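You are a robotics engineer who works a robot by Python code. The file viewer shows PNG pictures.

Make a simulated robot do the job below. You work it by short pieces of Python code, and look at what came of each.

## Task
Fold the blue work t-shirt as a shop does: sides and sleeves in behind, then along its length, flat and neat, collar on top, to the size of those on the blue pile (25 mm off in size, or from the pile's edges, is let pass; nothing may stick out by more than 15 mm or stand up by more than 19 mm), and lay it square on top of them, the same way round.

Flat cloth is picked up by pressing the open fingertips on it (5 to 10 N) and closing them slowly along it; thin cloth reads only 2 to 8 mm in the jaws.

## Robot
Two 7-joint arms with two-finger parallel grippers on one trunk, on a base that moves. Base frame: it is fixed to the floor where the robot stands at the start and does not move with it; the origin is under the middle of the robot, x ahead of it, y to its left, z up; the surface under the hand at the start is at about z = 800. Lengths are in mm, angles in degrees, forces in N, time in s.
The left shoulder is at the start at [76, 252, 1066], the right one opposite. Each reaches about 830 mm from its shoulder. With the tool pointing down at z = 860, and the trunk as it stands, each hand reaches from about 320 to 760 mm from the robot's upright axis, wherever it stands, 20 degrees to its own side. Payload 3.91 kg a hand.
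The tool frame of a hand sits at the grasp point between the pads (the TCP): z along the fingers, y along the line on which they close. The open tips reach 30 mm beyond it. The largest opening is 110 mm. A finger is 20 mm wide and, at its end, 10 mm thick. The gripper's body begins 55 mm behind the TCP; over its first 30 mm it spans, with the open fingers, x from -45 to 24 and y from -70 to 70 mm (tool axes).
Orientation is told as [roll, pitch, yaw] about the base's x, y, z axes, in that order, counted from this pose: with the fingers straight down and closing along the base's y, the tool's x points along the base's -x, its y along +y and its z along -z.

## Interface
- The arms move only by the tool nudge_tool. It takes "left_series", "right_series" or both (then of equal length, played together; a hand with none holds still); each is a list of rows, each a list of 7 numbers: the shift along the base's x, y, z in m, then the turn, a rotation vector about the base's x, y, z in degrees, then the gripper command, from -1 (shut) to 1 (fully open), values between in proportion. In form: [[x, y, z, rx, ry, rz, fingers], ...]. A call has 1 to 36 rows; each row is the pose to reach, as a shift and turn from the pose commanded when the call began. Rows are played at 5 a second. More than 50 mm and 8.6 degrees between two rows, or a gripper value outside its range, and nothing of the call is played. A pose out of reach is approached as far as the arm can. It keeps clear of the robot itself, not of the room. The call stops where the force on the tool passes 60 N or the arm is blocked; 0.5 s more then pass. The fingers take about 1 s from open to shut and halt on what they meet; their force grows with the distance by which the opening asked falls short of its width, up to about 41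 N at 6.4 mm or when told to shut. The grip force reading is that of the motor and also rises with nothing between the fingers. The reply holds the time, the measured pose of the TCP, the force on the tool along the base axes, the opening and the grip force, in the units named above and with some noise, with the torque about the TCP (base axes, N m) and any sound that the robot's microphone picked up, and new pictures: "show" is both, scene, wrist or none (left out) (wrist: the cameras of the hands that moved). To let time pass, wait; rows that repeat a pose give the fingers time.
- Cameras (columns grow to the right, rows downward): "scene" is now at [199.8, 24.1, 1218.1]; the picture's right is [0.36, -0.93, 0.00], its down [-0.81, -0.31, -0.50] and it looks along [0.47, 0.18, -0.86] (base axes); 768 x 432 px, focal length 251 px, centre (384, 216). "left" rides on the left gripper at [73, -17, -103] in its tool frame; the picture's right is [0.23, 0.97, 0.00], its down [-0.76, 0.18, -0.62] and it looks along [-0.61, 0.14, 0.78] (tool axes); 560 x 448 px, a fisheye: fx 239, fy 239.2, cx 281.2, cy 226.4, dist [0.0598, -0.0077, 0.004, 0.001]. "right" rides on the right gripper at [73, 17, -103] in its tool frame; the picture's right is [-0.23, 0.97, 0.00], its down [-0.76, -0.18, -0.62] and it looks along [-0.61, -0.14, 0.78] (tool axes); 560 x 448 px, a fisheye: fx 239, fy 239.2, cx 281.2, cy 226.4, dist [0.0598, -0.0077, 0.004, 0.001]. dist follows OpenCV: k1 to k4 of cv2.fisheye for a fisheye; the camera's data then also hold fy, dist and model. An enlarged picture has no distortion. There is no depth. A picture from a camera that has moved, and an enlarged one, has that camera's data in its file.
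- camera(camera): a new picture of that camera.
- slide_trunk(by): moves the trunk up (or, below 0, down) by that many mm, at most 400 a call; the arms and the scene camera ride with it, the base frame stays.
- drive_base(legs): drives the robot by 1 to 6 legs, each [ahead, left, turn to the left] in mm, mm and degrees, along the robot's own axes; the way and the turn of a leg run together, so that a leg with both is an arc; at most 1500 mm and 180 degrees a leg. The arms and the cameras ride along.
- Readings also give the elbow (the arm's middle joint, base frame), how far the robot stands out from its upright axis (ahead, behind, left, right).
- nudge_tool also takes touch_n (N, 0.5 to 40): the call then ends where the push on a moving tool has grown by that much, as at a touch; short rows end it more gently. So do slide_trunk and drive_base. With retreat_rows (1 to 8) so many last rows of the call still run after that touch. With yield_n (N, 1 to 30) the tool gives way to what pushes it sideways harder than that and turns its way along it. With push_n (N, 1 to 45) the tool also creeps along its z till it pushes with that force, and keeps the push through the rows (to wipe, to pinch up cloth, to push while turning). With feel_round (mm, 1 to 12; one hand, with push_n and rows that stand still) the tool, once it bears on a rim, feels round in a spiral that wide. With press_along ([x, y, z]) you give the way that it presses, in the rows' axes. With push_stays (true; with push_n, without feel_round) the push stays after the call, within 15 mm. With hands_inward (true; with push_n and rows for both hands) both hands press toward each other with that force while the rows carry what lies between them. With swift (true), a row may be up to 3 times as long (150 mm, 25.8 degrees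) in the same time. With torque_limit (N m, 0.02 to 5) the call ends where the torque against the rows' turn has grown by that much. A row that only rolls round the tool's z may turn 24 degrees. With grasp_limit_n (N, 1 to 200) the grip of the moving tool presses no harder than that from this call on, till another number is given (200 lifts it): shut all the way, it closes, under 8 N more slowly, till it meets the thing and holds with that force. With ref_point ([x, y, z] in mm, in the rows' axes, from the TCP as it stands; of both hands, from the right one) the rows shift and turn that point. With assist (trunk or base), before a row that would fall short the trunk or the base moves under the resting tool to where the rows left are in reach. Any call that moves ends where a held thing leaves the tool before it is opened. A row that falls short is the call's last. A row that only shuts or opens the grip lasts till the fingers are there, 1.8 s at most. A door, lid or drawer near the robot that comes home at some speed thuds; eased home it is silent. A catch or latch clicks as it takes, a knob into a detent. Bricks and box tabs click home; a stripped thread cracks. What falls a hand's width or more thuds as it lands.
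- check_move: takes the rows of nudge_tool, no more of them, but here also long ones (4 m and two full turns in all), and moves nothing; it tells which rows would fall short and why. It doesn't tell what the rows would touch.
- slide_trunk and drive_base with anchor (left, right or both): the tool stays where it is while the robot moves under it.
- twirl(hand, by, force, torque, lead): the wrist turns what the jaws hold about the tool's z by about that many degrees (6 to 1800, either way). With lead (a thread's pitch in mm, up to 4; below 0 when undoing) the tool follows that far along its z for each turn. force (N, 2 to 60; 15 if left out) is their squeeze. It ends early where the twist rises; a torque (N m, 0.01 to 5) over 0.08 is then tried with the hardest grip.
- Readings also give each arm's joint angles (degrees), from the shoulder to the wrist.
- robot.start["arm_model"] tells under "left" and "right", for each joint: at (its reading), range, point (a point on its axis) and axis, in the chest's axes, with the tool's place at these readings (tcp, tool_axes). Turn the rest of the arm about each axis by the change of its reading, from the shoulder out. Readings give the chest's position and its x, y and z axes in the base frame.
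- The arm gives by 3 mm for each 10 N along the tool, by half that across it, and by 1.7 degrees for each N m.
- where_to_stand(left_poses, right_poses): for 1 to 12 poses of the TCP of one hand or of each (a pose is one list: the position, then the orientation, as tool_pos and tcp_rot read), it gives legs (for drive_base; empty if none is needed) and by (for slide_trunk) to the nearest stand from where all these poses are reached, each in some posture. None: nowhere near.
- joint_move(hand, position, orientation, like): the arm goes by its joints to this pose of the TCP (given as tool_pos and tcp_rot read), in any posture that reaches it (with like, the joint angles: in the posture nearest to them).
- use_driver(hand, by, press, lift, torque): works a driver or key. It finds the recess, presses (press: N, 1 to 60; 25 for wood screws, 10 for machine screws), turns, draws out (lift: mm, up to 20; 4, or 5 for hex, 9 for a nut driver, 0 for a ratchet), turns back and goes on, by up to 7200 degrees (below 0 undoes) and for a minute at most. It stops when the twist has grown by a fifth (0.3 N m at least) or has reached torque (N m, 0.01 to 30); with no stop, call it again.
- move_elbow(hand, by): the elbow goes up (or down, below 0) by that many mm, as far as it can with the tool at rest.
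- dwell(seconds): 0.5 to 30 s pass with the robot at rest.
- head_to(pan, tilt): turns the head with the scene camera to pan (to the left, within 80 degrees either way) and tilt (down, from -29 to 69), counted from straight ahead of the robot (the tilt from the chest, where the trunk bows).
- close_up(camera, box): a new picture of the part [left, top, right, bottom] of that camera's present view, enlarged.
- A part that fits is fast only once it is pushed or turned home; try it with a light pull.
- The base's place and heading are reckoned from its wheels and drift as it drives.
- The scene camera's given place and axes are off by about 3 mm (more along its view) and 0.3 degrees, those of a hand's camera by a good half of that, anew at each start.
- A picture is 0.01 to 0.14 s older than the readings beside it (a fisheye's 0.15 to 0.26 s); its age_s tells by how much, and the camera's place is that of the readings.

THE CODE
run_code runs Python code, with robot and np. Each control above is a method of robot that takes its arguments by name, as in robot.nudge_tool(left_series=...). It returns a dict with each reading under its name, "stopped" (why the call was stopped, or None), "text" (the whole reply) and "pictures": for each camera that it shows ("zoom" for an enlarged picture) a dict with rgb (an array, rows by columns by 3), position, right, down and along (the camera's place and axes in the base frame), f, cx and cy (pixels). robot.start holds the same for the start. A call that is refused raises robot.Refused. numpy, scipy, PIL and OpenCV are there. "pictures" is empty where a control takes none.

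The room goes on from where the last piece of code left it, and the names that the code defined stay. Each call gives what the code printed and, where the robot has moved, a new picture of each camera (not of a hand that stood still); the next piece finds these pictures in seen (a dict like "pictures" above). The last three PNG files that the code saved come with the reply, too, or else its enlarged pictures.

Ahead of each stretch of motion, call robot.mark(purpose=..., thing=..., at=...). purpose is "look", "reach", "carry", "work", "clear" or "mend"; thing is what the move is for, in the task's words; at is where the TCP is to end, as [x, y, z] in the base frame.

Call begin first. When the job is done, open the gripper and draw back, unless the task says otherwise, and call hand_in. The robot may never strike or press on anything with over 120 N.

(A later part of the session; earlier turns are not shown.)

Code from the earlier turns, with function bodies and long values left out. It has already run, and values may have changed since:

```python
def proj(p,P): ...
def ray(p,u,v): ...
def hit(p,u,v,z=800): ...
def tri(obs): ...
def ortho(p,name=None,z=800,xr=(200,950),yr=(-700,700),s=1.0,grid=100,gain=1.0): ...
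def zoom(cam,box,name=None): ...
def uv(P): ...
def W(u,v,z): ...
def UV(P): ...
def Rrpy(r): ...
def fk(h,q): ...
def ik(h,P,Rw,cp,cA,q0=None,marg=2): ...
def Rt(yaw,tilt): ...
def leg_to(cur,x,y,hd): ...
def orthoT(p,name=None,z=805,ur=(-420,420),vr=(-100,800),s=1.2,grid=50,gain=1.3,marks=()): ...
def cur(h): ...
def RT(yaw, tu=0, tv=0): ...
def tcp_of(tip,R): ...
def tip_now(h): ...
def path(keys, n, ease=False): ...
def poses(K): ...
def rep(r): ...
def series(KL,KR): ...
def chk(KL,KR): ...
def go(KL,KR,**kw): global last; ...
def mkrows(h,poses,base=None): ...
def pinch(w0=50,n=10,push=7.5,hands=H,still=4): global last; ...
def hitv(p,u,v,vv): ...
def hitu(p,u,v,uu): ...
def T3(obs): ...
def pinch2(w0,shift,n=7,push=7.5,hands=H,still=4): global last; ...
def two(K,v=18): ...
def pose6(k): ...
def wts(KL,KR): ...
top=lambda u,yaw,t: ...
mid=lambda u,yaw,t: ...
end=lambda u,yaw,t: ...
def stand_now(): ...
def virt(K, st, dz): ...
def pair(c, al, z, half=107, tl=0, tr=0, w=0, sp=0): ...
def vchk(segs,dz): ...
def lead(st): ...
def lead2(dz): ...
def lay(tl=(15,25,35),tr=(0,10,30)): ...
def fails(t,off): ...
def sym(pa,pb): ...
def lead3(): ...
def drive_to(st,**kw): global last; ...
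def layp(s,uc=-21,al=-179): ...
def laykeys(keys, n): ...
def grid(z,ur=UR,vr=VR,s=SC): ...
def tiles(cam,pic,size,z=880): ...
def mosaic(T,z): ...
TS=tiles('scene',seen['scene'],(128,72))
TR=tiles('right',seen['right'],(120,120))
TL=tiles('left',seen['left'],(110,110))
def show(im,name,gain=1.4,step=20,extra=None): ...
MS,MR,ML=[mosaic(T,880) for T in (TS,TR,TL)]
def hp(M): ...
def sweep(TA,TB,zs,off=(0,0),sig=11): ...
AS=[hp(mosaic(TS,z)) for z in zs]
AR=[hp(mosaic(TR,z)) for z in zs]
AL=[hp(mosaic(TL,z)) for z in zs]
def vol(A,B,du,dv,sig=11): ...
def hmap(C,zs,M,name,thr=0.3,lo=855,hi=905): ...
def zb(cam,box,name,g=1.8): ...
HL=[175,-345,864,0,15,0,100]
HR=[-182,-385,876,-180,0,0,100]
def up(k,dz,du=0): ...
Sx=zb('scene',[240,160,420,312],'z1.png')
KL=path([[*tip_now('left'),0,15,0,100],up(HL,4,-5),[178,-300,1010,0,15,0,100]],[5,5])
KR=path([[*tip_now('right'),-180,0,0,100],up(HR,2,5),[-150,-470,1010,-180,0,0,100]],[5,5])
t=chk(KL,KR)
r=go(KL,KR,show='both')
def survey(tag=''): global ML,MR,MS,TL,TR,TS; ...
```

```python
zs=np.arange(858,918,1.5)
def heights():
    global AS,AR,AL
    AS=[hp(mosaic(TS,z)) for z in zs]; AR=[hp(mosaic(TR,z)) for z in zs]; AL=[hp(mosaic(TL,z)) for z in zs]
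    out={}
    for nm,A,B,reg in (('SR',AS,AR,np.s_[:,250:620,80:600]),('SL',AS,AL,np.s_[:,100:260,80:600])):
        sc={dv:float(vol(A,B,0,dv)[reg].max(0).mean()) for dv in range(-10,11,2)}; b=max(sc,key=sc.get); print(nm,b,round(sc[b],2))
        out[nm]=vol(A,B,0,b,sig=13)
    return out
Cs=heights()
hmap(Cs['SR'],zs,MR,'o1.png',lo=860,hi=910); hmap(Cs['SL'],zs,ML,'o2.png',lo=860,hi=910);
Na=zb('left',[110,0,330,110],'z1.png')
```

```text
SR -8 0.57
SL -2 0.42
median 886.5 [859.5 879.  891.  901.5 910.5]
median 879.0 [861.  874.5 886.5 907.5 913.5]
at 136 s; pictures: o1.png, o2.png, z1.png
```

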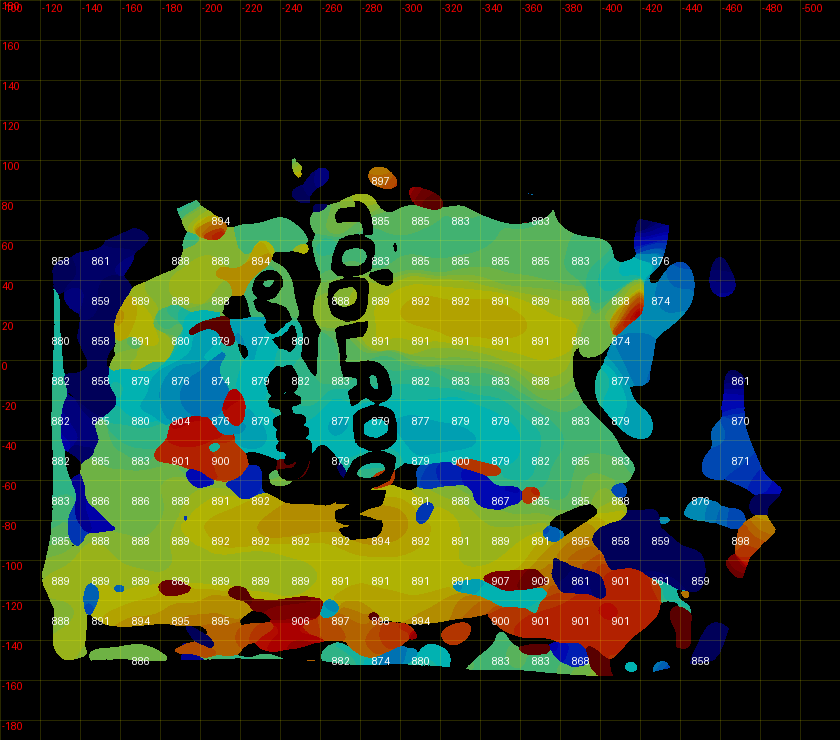

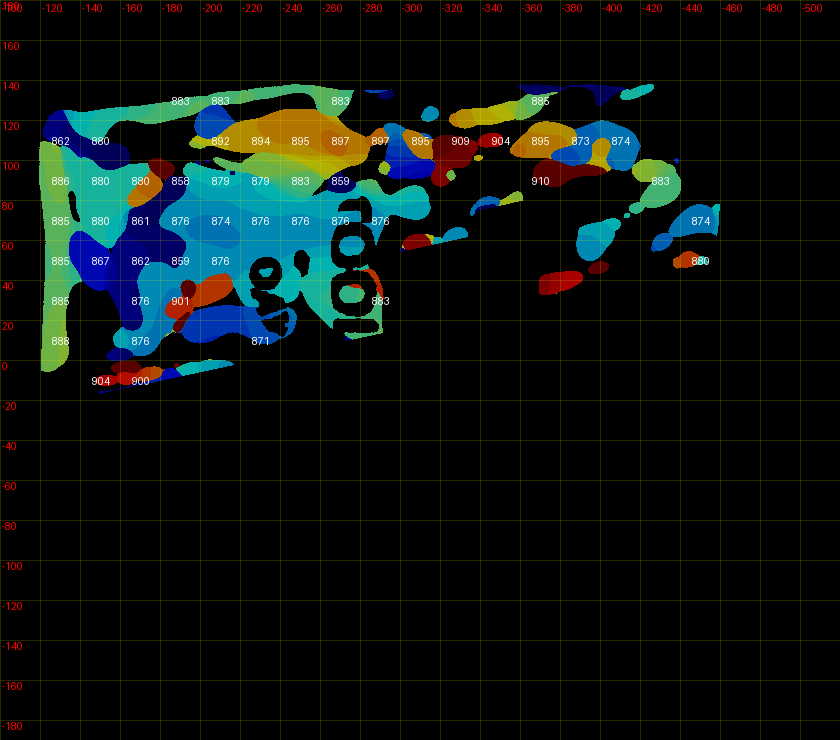

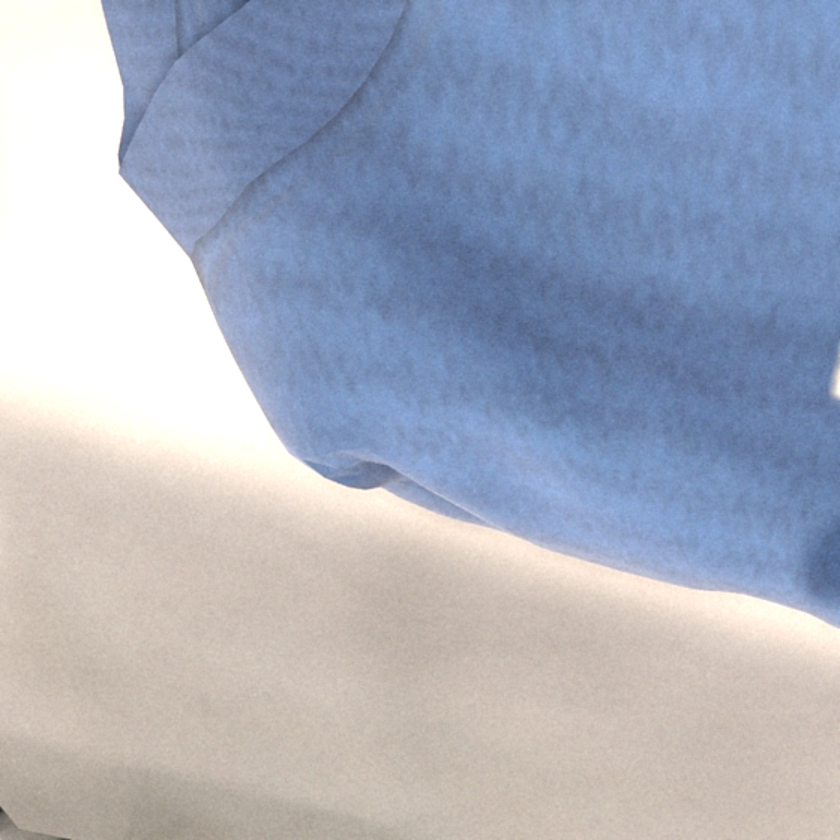

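```python
def nearpath(tilt=55,v=-405):
    return path([[*tip_now('right'),-180,0,0,100],[-185,-420,930,-110,tilt*0.7,0,50],[-172,v,893,-90,tilt,0,38],[-136,v,880,-90,tilt,0,36],[-136,v,881,-90,tilt,0,5],[-95,v,886,-90,tilt,0,5]],[10,4,3,2,4])
for tilt in (45,55,62):
    K=nearpath(tilt); print(tilt,robot.check_move(right_series=mkrows('right',poses(K)))['text'])
for st in ([-560,-330,-15],[-600,-300,-15],[-560,-250,-10]):
    K=nearpath(58); print(st,robot.check_move(right_series=mkrows('right',virt(K,st,0)))['text'])
```

```text
45 every row is in reach
55 every row is in reach
62 right hand would fall short: row 16, 17, 18, 19, 20, 21 (row 16: joint 3, 5 at its end (1 is at the shoulder); short by 7.0 mm and 1.0 degrees; another posture of the arm reaches the last pose; with assist the robot looks for a place from which the rows are in reach)
[-560, -330, -15] every row is in reach
[-600, -300, -15] every row is in reach
[-560, -250, -10] right hand would fall short: row 13, 14, 15, 16, 17, 18, 19, 20, 21, 22, 23 (row 13: joint 3, 5 at its end (1 is at the shoulder); short by 13.0 mm and 7.0 degrees; another posture of the arm reaches the last pose; with assist the robot looks for a place from which the rows are in reach)
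at 136 s; pictures: scene
```

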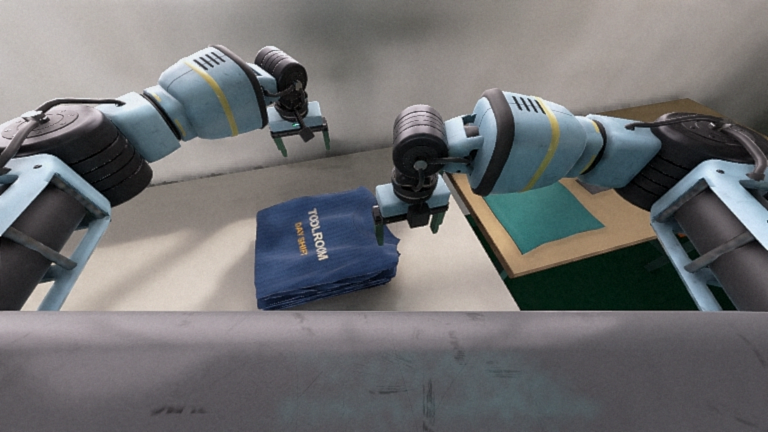

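```python
robot.mark(purpose='mend',thing='blue work t-shirt',at=list(W(-195,-400,903)))
K=path([[*tip_now('right'),-180,0,0,100],[-188,-420,930,-110,40,0,50],[-172,-400,886,-90,55,0,38]],[11,4])
r=go(None,K,show='both')
Na=zb('right',[150,60,410,270],'z1.png'); Nb=zb('scene',[290,220,430,312],'z2.png')
```

```text
stopped None t 139.0
left tip [ 176.8 -299.7 1008.8] rot [0.5, -14.7, -9.2] F(uvz) [-1.9 -0.7  0.3] w 99.5 g 0.1 q [95.5, 22.2, -90.1, 59.9, -104.0, 78.9, -126.0]
right tip [-171.1 -399.6  886.2] rot [55.1, 0.1, -99.0] F(uvz) [-0.2  0.3  0.2] w 38.2 g 0.0 q [95.9, -9.0, -140.4, 122.8, -163.9, 93.8, 53.4]
at 139 s; pictures: scene, right, z1.png, z2.png
```

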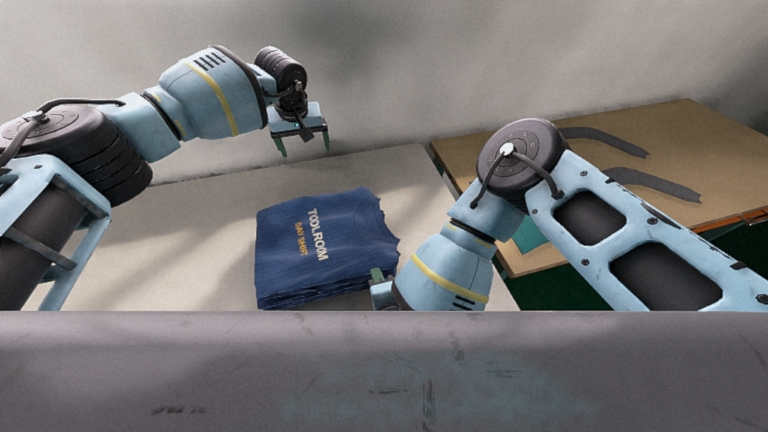

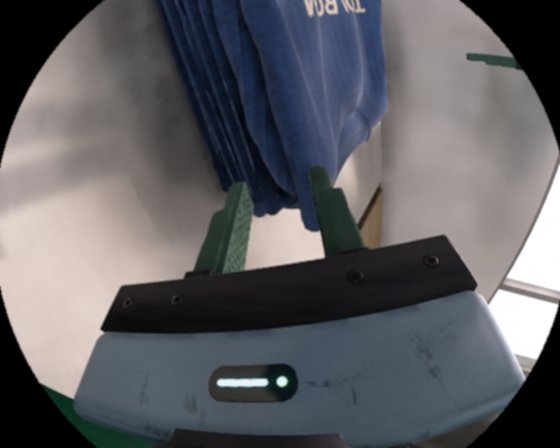

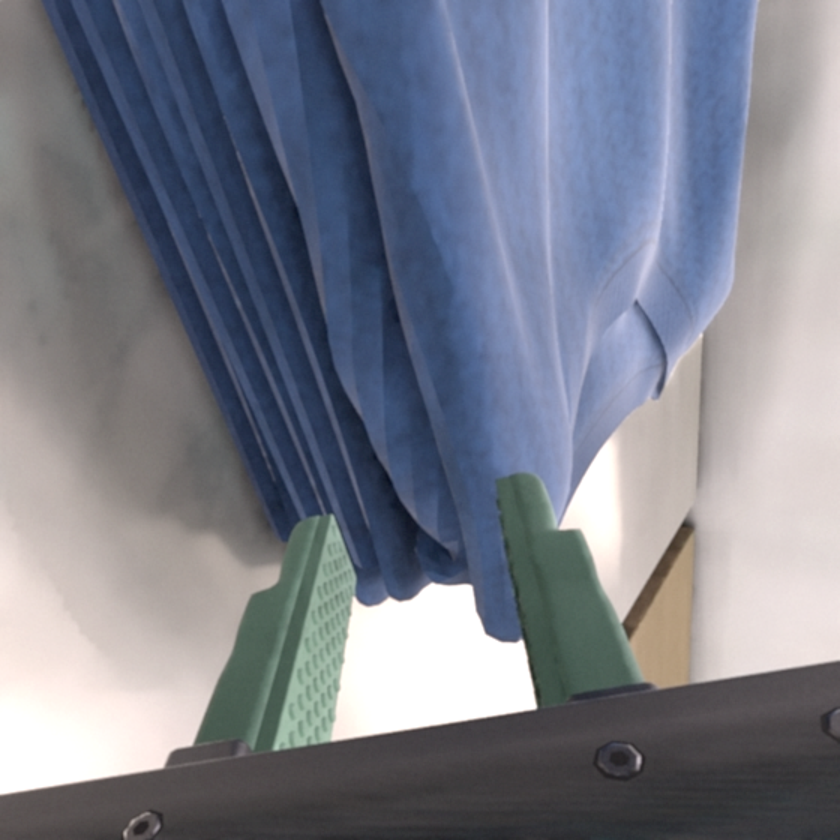

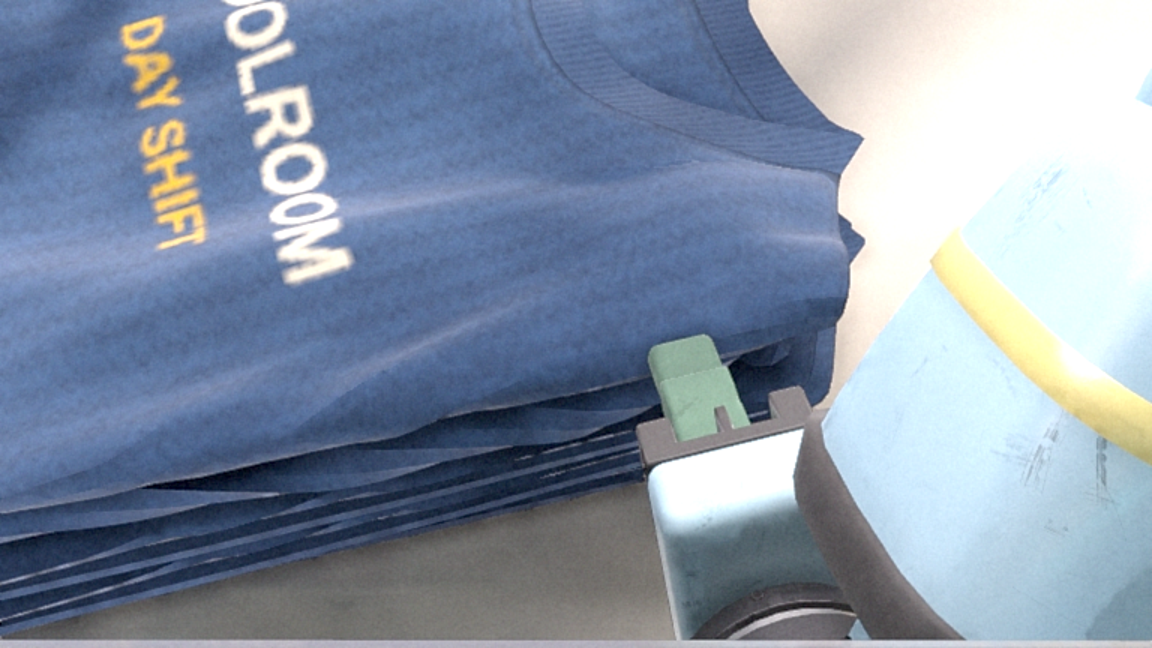

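```python
def curve3(pa,ca,pb,cb,k=1.5):
    # match points of curve ca in view pa with curve cb in view pb by the epipolar rule
    cb=np.array(cb,float)/k; t=np.linspace(0,len(cb)-1,200); B=np.c_[np.interp(t,range(len(cb)),cb[:,0]),np.interp(t,range(len(cb)),cb[:,1])]
    for a in np.array(ca,float)/k:
        res=[tri([(pa,*a),(pb,*b)]) for b in B]; X,e=min(res,key=lambda x:x[1][0]); print(UV(X),round(e[0],1))
print('top half outer edge')
curve3(Nb,[(250,465),(450,415),(600,388),(740,352)],Na,[(325,0),(360,120),(392,270),(425,400),(455,490),(480,620)])
print('hem half outer edge')
curve3(Nb,[(250,503),(450,470),(570,442),(640,412)],Na,[(232,0),(295,200),(335,365),(375,450),(410,520),(440,545)])
print('top silhouette',[hitv(Na,u/1.5,v/1.5,vv) for u,v,vv in ((568,440,-400),(560,520,-440),(548,330,-350))])
print('tips',hitv(Na,500/1.5,482/1.5,-390),hitv(Na,332/1.5,517/1.5,-390))
```

```text
top half outer edge
[-137.1 -277.1  866.6] 22.1
[-138.3 -322.1  868.4] 0.1
[-143.9 -373.   873.2] 0.1
[-145.1 -421.7  877.2] 0.1
hem half outer edge
[-136.8 -270.4  839. ] 21.5
[-151.9 -318.2  855.7] 0.0
[-150.8 -359.5  852. ] 0.0
[-145.2 -385.4  849.8] 0.0
top silhouette [array([-117.5, -400. ,  900.2]), array([ -97.5, -440. ,  884.4]), array([-190.1, -350. ,  934.7])]
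tips [-161.8 -390.   904.2] [-184.9 -390.   870.2]
at 139 s; pictures: none, as the robot has not moved
```

```python
robot.mark(purpose='mend',thing='blue work t-shirt',at=list(W(-155,-415,900)))
K=path([[*tip_now('right'),-90,55,0,38],[-150,-415,887,-90,55,0,36],[-131,-415,884,-90,55,0,32],[-131,-415,883,-90,55,0,4.5],[-131,-415,883,-90,55,0,4.5]],[2,3,4,1])
r=go(None,K,show='both')
Na=zb('right',[150,60,410,270],'z1.png'); Nb=zb('scene',[290,220,430,312],'z2.png')
```

```text
stopped None t 142.2
left tip [ 177.1 -300.2 1009.1] rot [0.4, -14.7, -9.2] F(uvz) [-1.7 -0.7  0.6] w 99.5 g 0.2 q [95.3, 22.0, -90.2, 59.5, -104.0, 78.8, -126.2]
right tip [-131.4 -415.3  883.1] rot [55.0, 0.1, -99.3] F(uvz) [-0.3  0.5  0.8] w 6.2 g 18.1 q [99.2, -7.0, -142.1, 118.4, -164.1, 85.4, 53.4]
at 142 s; pictures: scene, right, z1.png, z2.png
```

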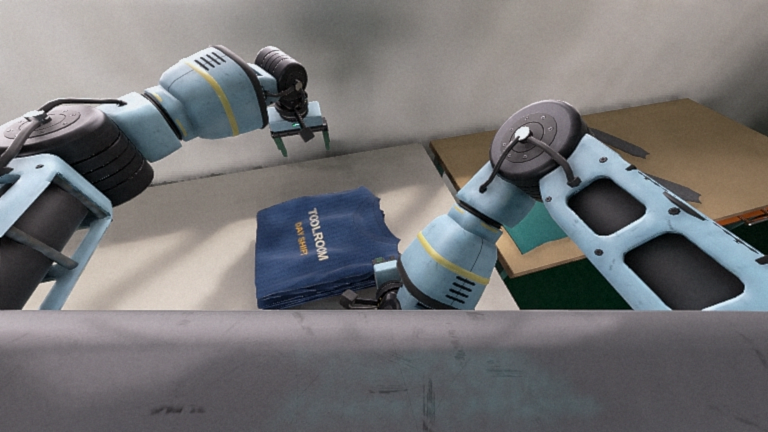

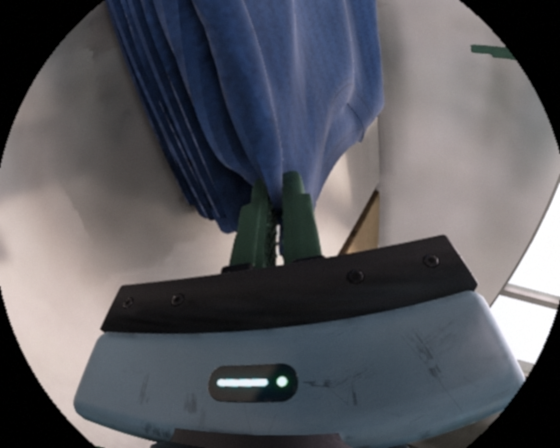

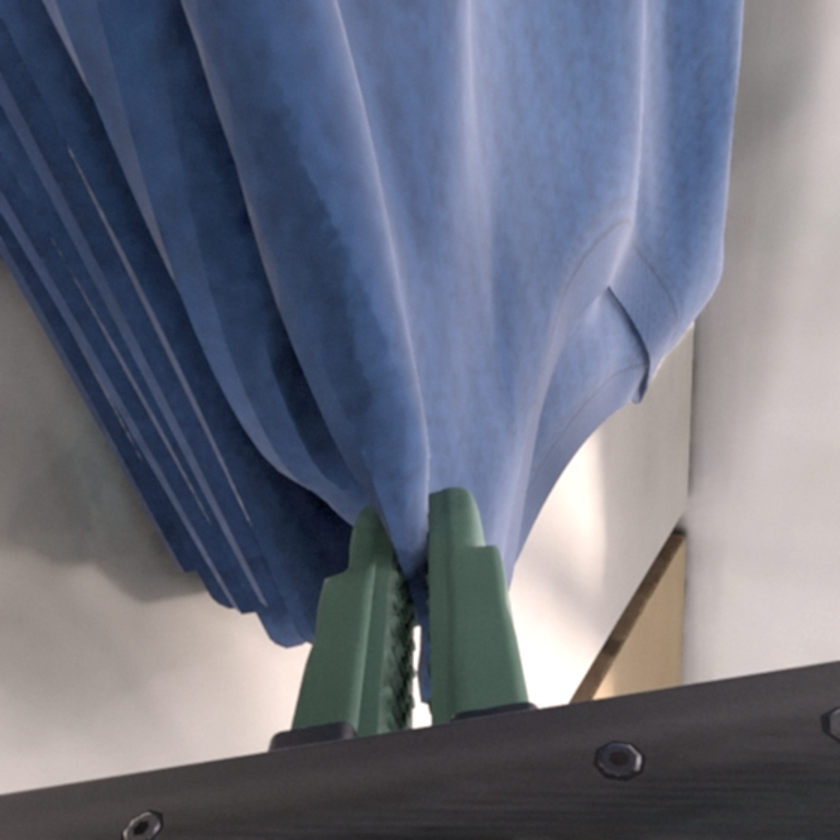

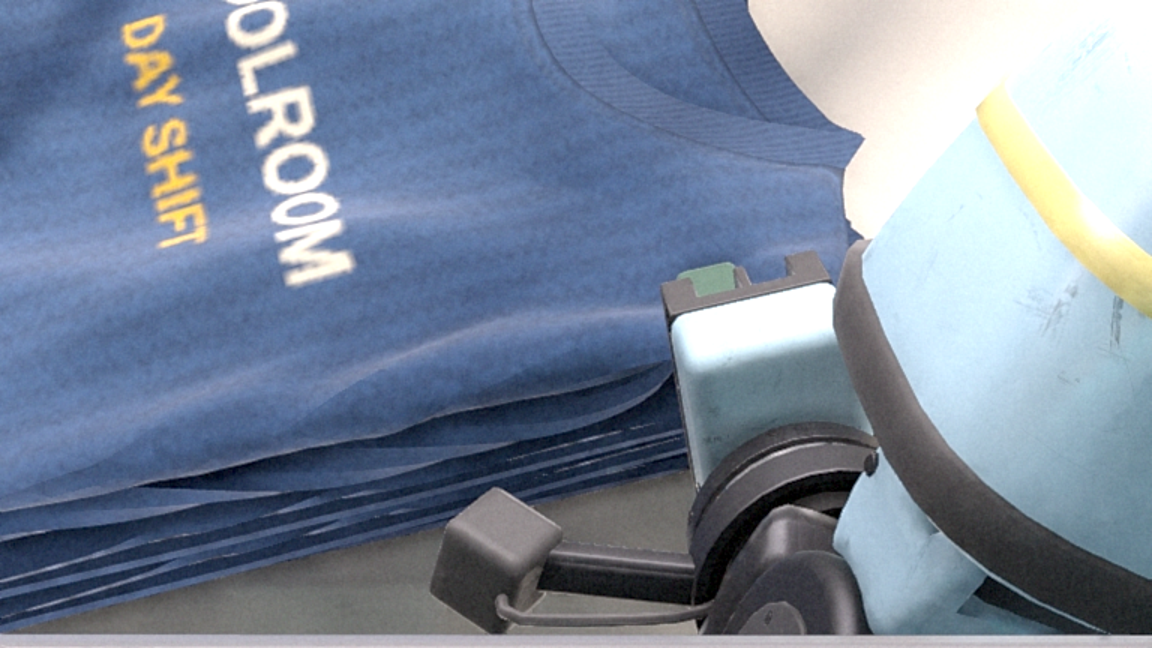

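```python
robot.mark(purpose='mend',thing='blue work t-shirt',at=list(W(-110,-413,907)))
K=path([[*tip_now('right'),-90,55,0,4.5],[-126,-415,891,-90,55,0,4.5],[-86,-412,890,-90,55,0,4.5]],[2,7])
r=go(None,K,show='both')
Na=zb('right',[150,60,410,270],'z1.png'); Nb=zb('scene',[245,175,425,312],'z2.png')
```

```text
stopped None t 144.4
left tip [ 177.1 -300.1 1009.3] rot [0.4, -14.7, -9.2] F(uvz) [-1.8 -0.6  0.4] w 99.5 g 0.0 q [95.5, 22.1, -90.1, 59.8, -104.0, 78.9, -126.1]
right tip [ -86.2 -412.   890.6] rot [54.9, 0.1, -99.3] F(uvz) [-1.2  0.4  0.7] w 6.2 g 17.6 q [102.0, -6.4, -140.6, 112.5, -162.0, 77.4, 50.4]
at 144 s; pictures: scene, right, z1.png, z2.png
```

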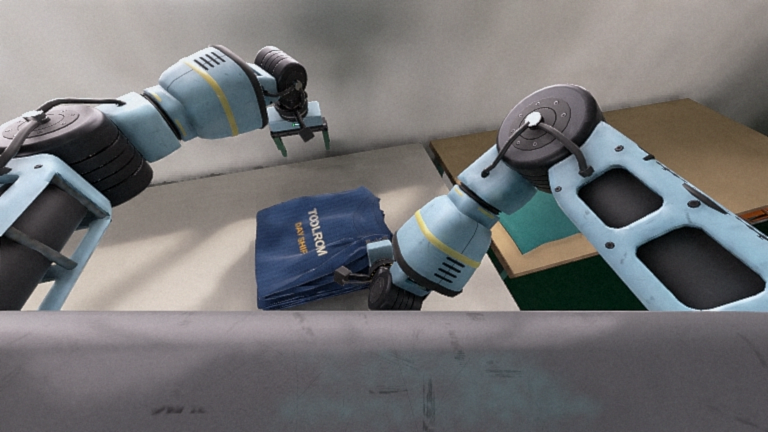

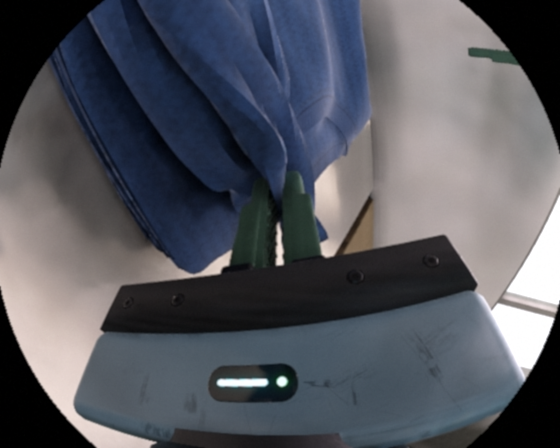

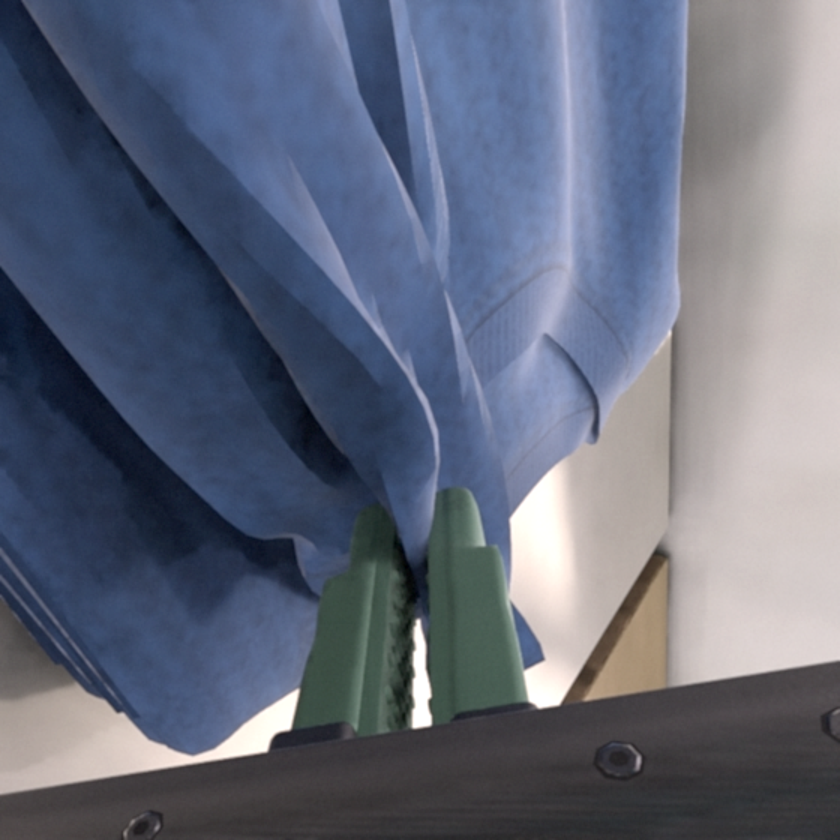

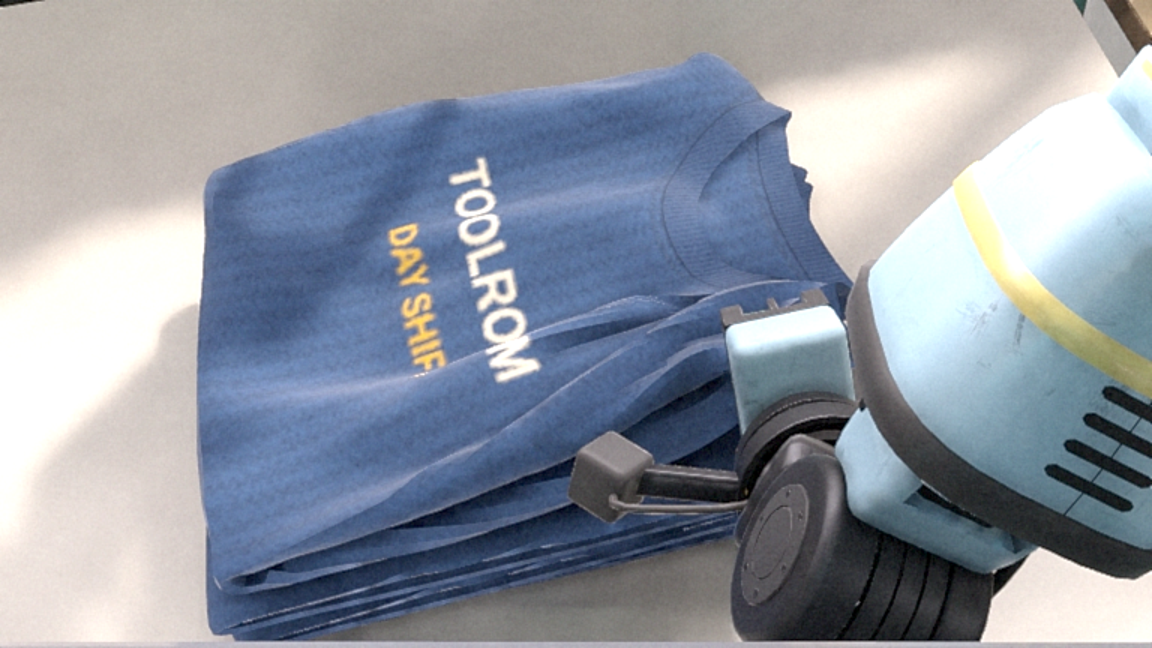

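```python
robot.mark(purpose='mend',thing='blue work t-shirt',at=list(W(-200,-415,920)))
K=path([[*tip_now('right'),-90,55,0,4.5],[-92,-412,888,-90,55,0,22],[-135,-414,888,-90,55,0,26],[-175,-420,900,-90,52,0,36]],[2,5,3])
r=go(None,K,show='both')
Na=zb('right',[150,40,430,270],'z1.png'); Nb=zb('scene',[245,175,425,312],'z2.png')
```

```text
stopped None t 146.8
left tip [ 177.2 -300.2 1009.5] rot [0.4, -14.7, -9.2] F(uvz) [-1.8 -0.6  0.6] w 99.5 g 0.1 q [95.5, 22.1, -90.1, 59.8, -104.0, 78.9, -126.1]
right tip [-175.3 -420.   900.1] rot [52.1, -0.3, -98.6] F(uvz) [-0.7  0.3  0.3] w 36.1 g 0.1 q [100.9, -6.6, -140.7, 127.7, -161.5, 90.5, 54.3]
at 147 s; pictures: scene, right, z1.png, z2.png
```

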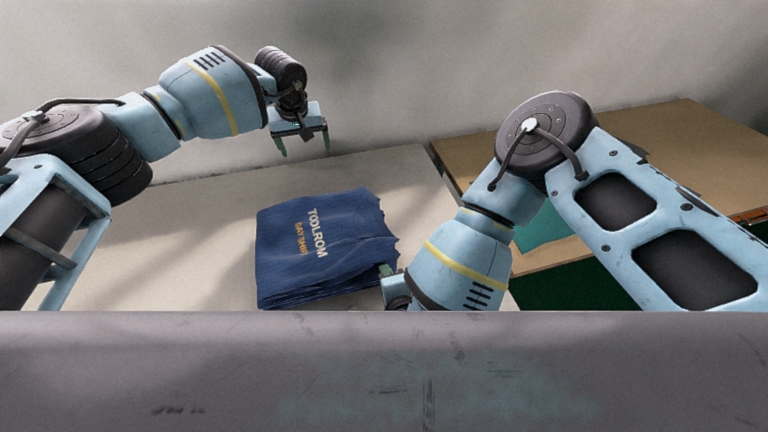

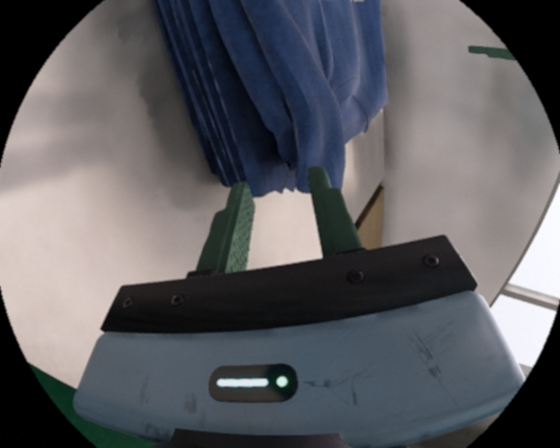

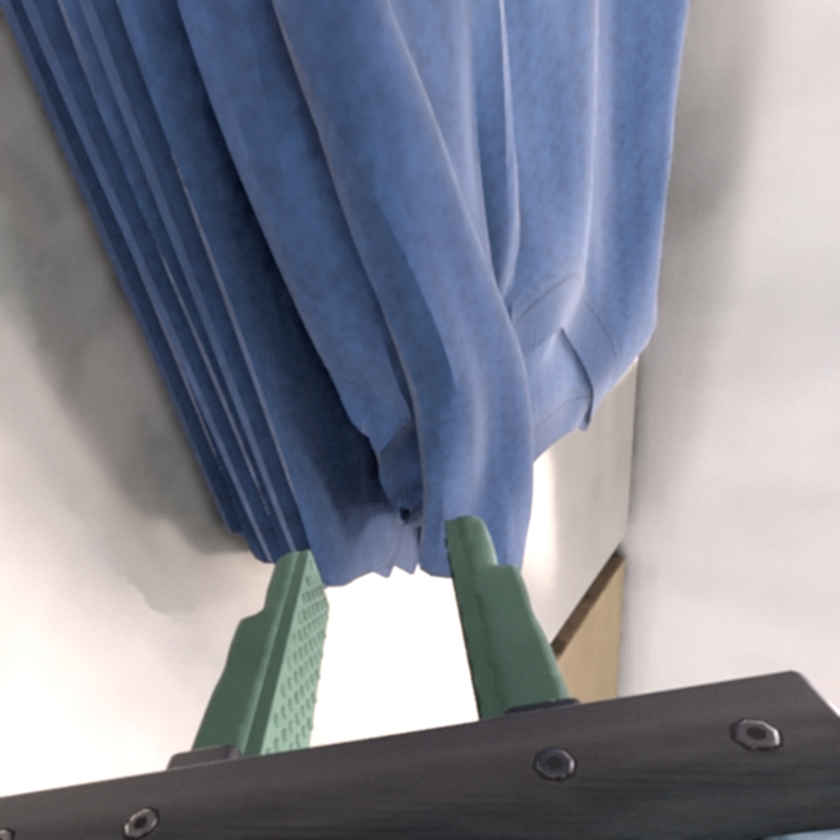

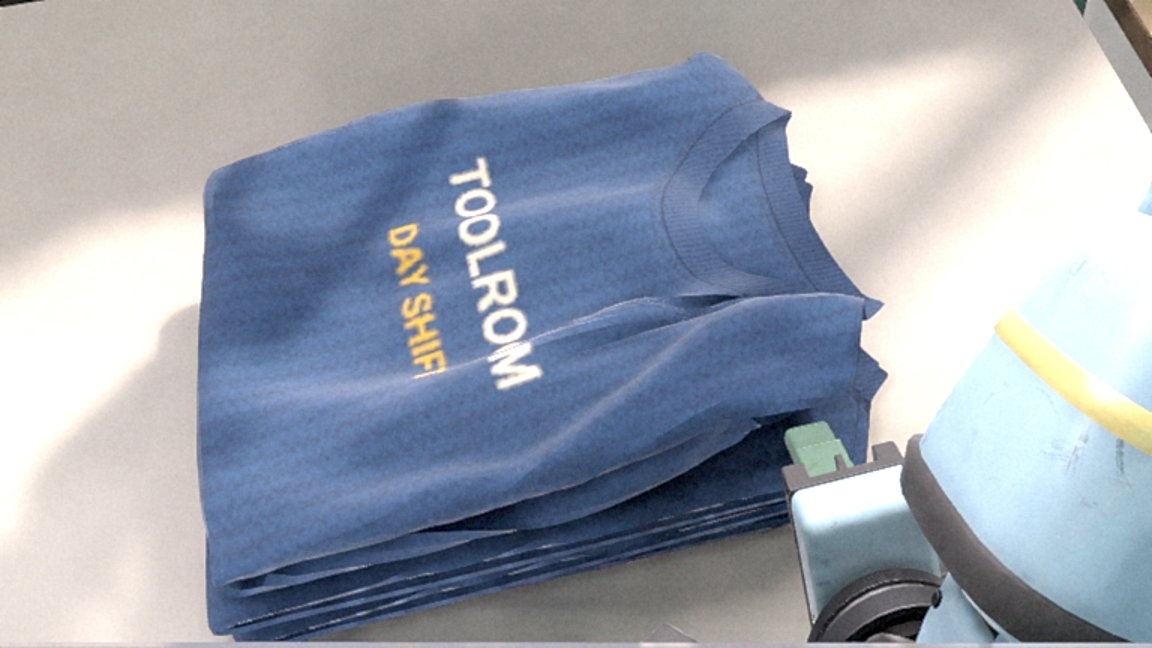

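```python
robot.mark(purpose='mend',thing='blue work t-shirt',at=list(W(-122,-380,910)))
K=path([[*tip_now('right'),-90,52,0,36],[-130,-400,950,-135,25,0,60],[-82,-380,935,-180,0,0,70],[-82,-380,882,-180,0,0,70],[-122,-382,880,-180,0,0,70]],[7,7,4,7])
t=chk(None,K)
if 'every row' in t:
    r=go(None,K,show='both')
    Nb=zb('scene',[245,175,425,312],'z2.png')
```

```text
every row is in reach
stopped None t 152.1
left tip [ 177.4 -300.3 1009.3] rot [0.4, -14.7, -9.2] F(uvz) [-1.7 -0.6  0.5] w 99.5 g 0.1 q [95.3, 22.0, -90.2, 59.6, -104.0, 78.8, -126.2]
right tip [-122.  -381.6  879.8] rot [0.0, -0.2, 170.4] F(uvz) [0.6 0.4 0.3] w 70.2 g 0.1 q [89.4, 3.7, -106.5, 89.4, -99.1, 73.1, 74.1]
at 152 s; pictures: scene, right, z2.png
```

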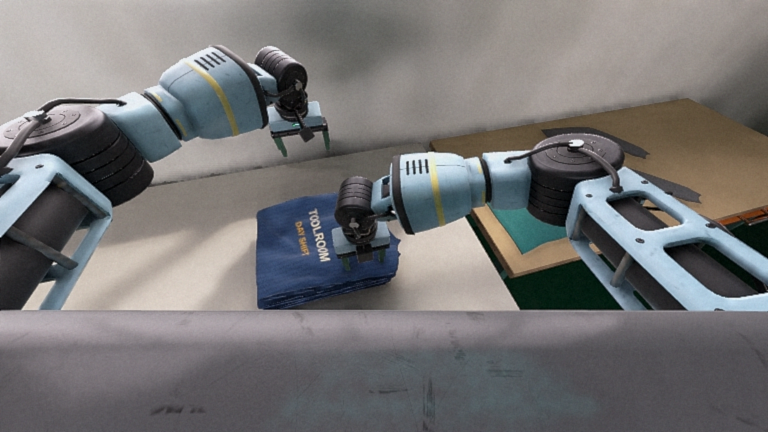

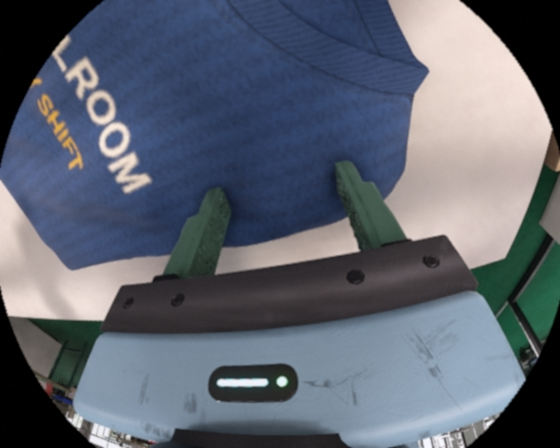

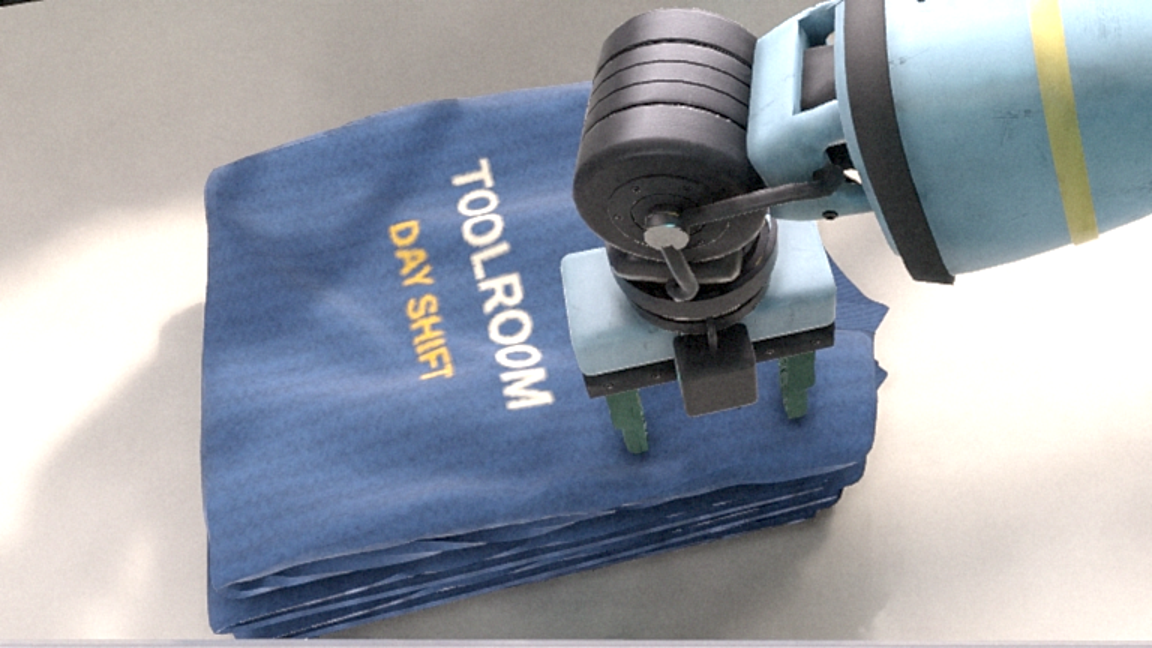

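```python
robot.mark(purpose='mend',thing='blue work t-shirt',at=list(W(-150,-480,1040)))
K=path([[*tip_now('right'),-180,0,0,70],[-122,-382,920,-180,0,0,70],[-160,-490,1020,-180,0,0,70]],[3,5])
r=go(None,K,show='both')
survey()
Cs=heights(); hmap(Cs['SR'],zs,MR,'o3.png',lo=860,hi=910);
```

```text
stopped None t 154.3
left tip [ 177.3 -300.3 1009.1] rot [0.4, -14.7, -9.2] F(uvz) [-1.7 -0.4  0.8] w 99.5 g 0.0 q [95.3, 22.0, -90.2, 59.6, -104.0, 78.8, -126.2]
right tip [-159.9 -491.  1019.4] rot [-0.1, 0.0, 170.9] F(uvz) [ 0.2  0.4 -0.2] w 70.2 g 0.0 q [104.0, 26.2, -98.8, 113.7, -88.0, 82.1, 72.3]
[array([-405.3, -355.4, 1431.1]), array([ -87.5, -508.1, 1152.6]), array([  72.5, -318. , 1119.5])]
SR -10 0.5
SL -8 0.47
median 888.0 [862.5 877.5 894.  901.5 912. ]
at 154 s; pictures: scene, right, o1.png, o2.png, o3.png
```

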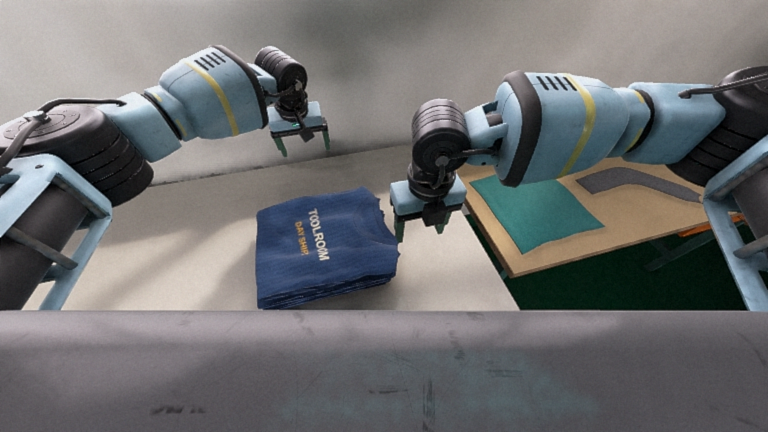

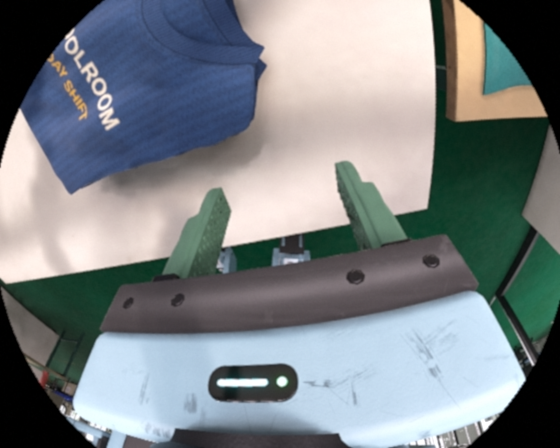

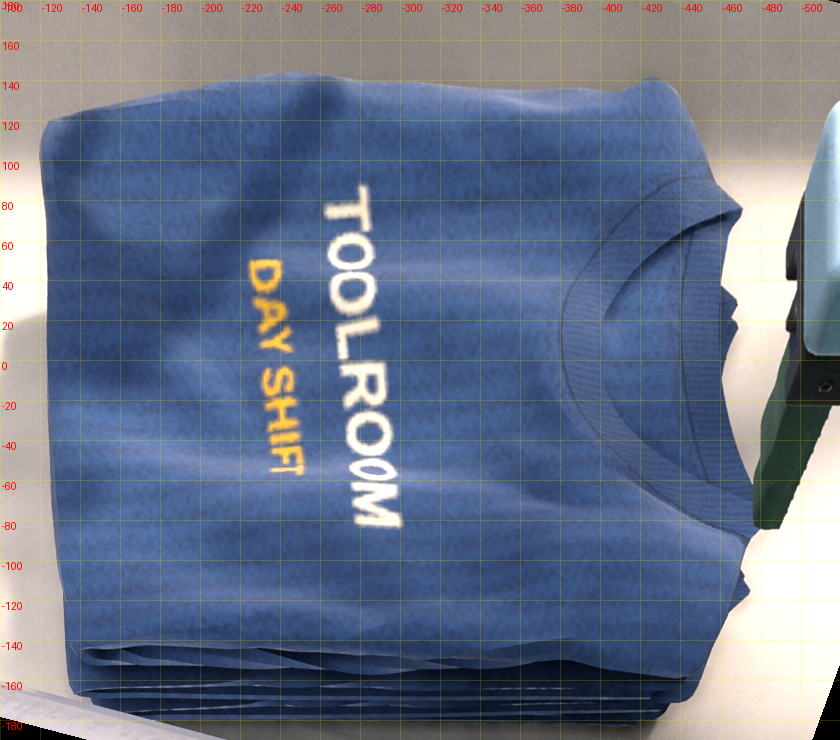

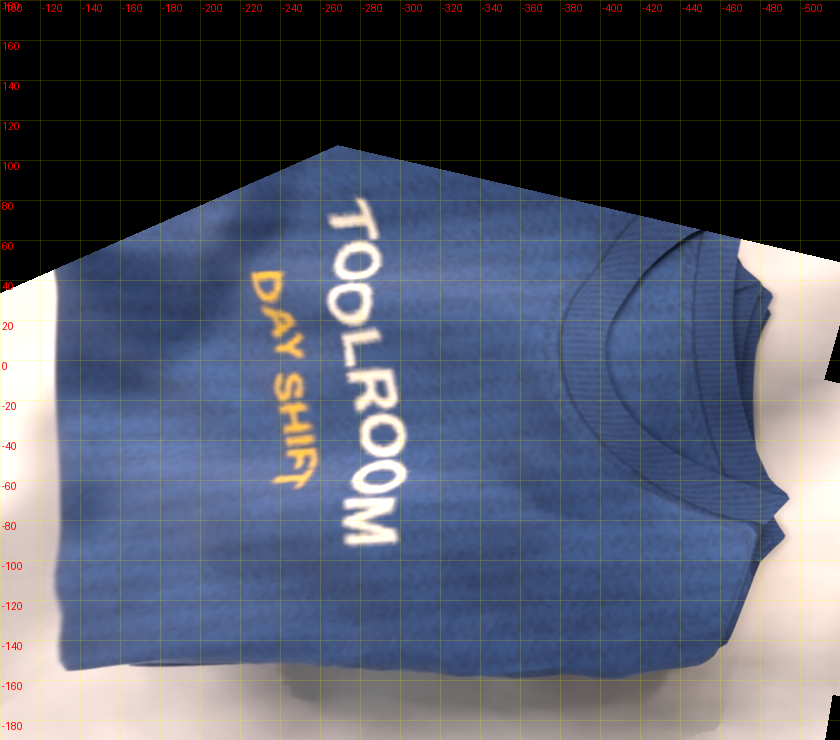

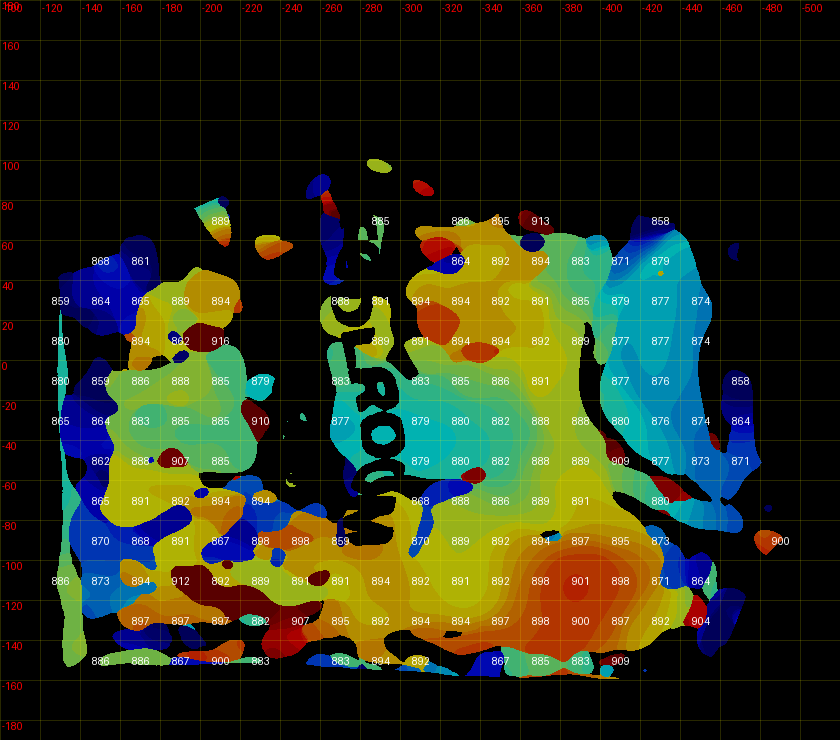

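```python
def tips_fast():
    P={c:robot.camera(camera=c)['pictures'][c] for c in ('scene','left','right')}; return P
before=(MS.copy(),ML.copy(),Cs['SL'].copy(),Cs['SR'].copy())
robot.mark(purpose='mend',thing='blue work t-shirt',at=list(W(110,-265,900)))
KL=path([[*tip_now('left'),0,15,0,100],[110,-265,915,0,0,0,70],[108,-265,872,0,0,0,70]],[6,4])
KR=path([[*tip_now('right'),-180,0,0,70],[-116,-385,915,-180,0,0,20],[-116,-385,870,-180,0,0,20]],[6,4])
t=chk(KL,KR)
if 'every row' in t:
    r=go(KL,KR,touch_n=6)
    last=r=robot.nudge_tool(left_series=[[0,0,0,0,0,0,70/55-1]]*6,right_series=[[0,0,0,0,0,0,20/55-1]]*6,push_n=12,show='both'); rep(r)
```

```text
every row is in reach
stopped None t 162.7
left tip [ 107.2 -264.9  872.2] rot [0.0, -0.2, -9.3] F(uvz) [ 0.2 -0.2  1.1] w 69.4 g 0.0 q [83.0, 26.0, -91.2, 61.4, -98.8, 76.1, -128.9]
right tip [-116.2 -384.3  871.5] rot [-0.1, -0.1, 170.8] F(uvz) [-0.4  0.2  4.3] w 20.2 g 0.0 q [89.1, 3.5, -107.2, 87.8, -99.1, 72.0, 72.5]
stopped None t 164.3
left tip [ 108.1 -265.5  865.9] rot [-0.1, -0.2, -9.3] F(uvz) [-0.2  0.8 11. ] w 69.3 g 0.0 q [82.3, 25.3, -91.2, 59.8, -98.9, 75.4, -129.7]
right tip [-116.4 -383.7  867.1] rot [-0.1, 0.1, 170.8] F(uvz) [-0.2 -1.5 13.8] w 20.0 g 0.1 q [88.6, 3.3, -107.5, 87.1, -99.6, 71.7, 72.4]
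at 164 s; pictures: scene, right, left
```

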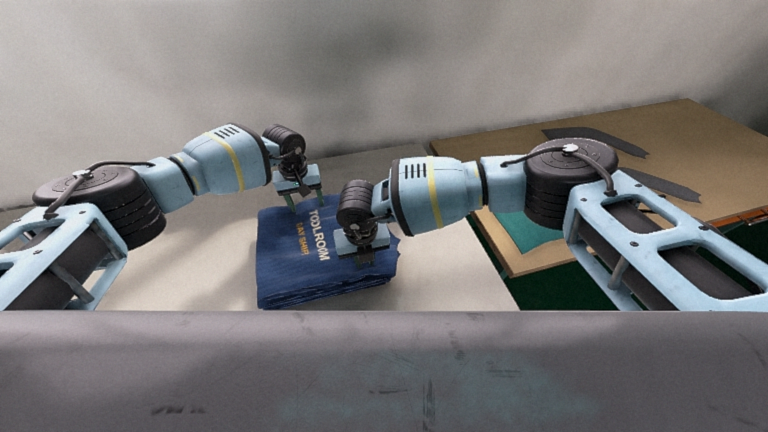

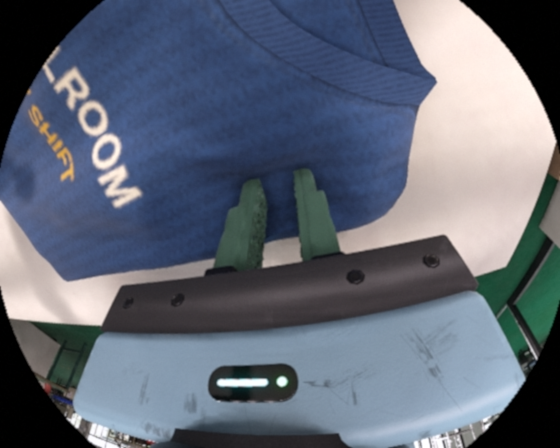

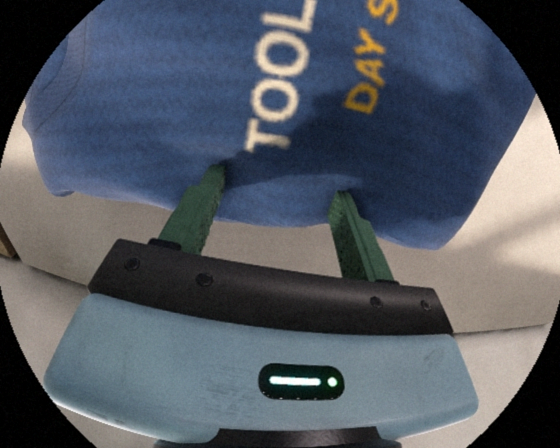

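```python
robot.mark(purpose='mend',thing='blue work t-shirt',at=list(W(170,-300,1040)))
KL=path([[*tip_now('left'),0,0,0,70],[108,-265,915,0,0,0,70],[177,-300,1012,0,15,0,100]],[3,5])
KR=path([[*tip_now('right'),-180,0,0,20],[-116,-385,915,-180,0,0,20],[-160,-491,1022,-180,0,0,70]],[3,5])
r=go(KL,KR,show='both')
survey()
Cs={}
AS=[hp(mosaic(TS,z)) for z in zs]; AR=[hp(mosaic(TR,z)) for z in zs]; AL=[hp(mosaic(TL,z)) for z in zs]
Cs['SR']=vol(AS,AR,0,-10,13); Cs['SL']=np.maximum(vol(AS,AL,0,-4,13),vol(AS,AL,0,-7,13))
hmap(Cs['SR'],zs,MR,'o2.png',lo=860,hi=910); hmap(Cs['SL'],zs,ML,'o3.png',lo=860,hi=910);
```

```text
stopped None t 166.3
left tip [ 176.7 -299.7 1006.9] rot [0.1, -15.0, -9.3] F(uvz) [-0.1  0.1  0. ] w 100.1 g 0.0 q [94.9, 22.6, -89.7, 60.5, -104.5, 78.4, -126.0]
right tip [-159.4 -491.7 1018.8] rot [0.1, 0.2, 171.3] F(uvz) [-0.3  0.4  0. ] w 70.2 g 0.0 q [104.3, 26.1, -99.2, 113.8, -88.1, 81.9, 71.9]
[array([-405.1, -355.4, 1431. ]), array([ -87.3, -508.1, 1151.7]), array([  71.4, -316.3, 1117.1])]
median 886.5 [864.  879.  892.5 898.5 910.5]
median 874.5 [864.  871.5 879.  903.  915. ]
at 166 s; pictures: scene, right, left, o1.png, o2.png, o3.png
```

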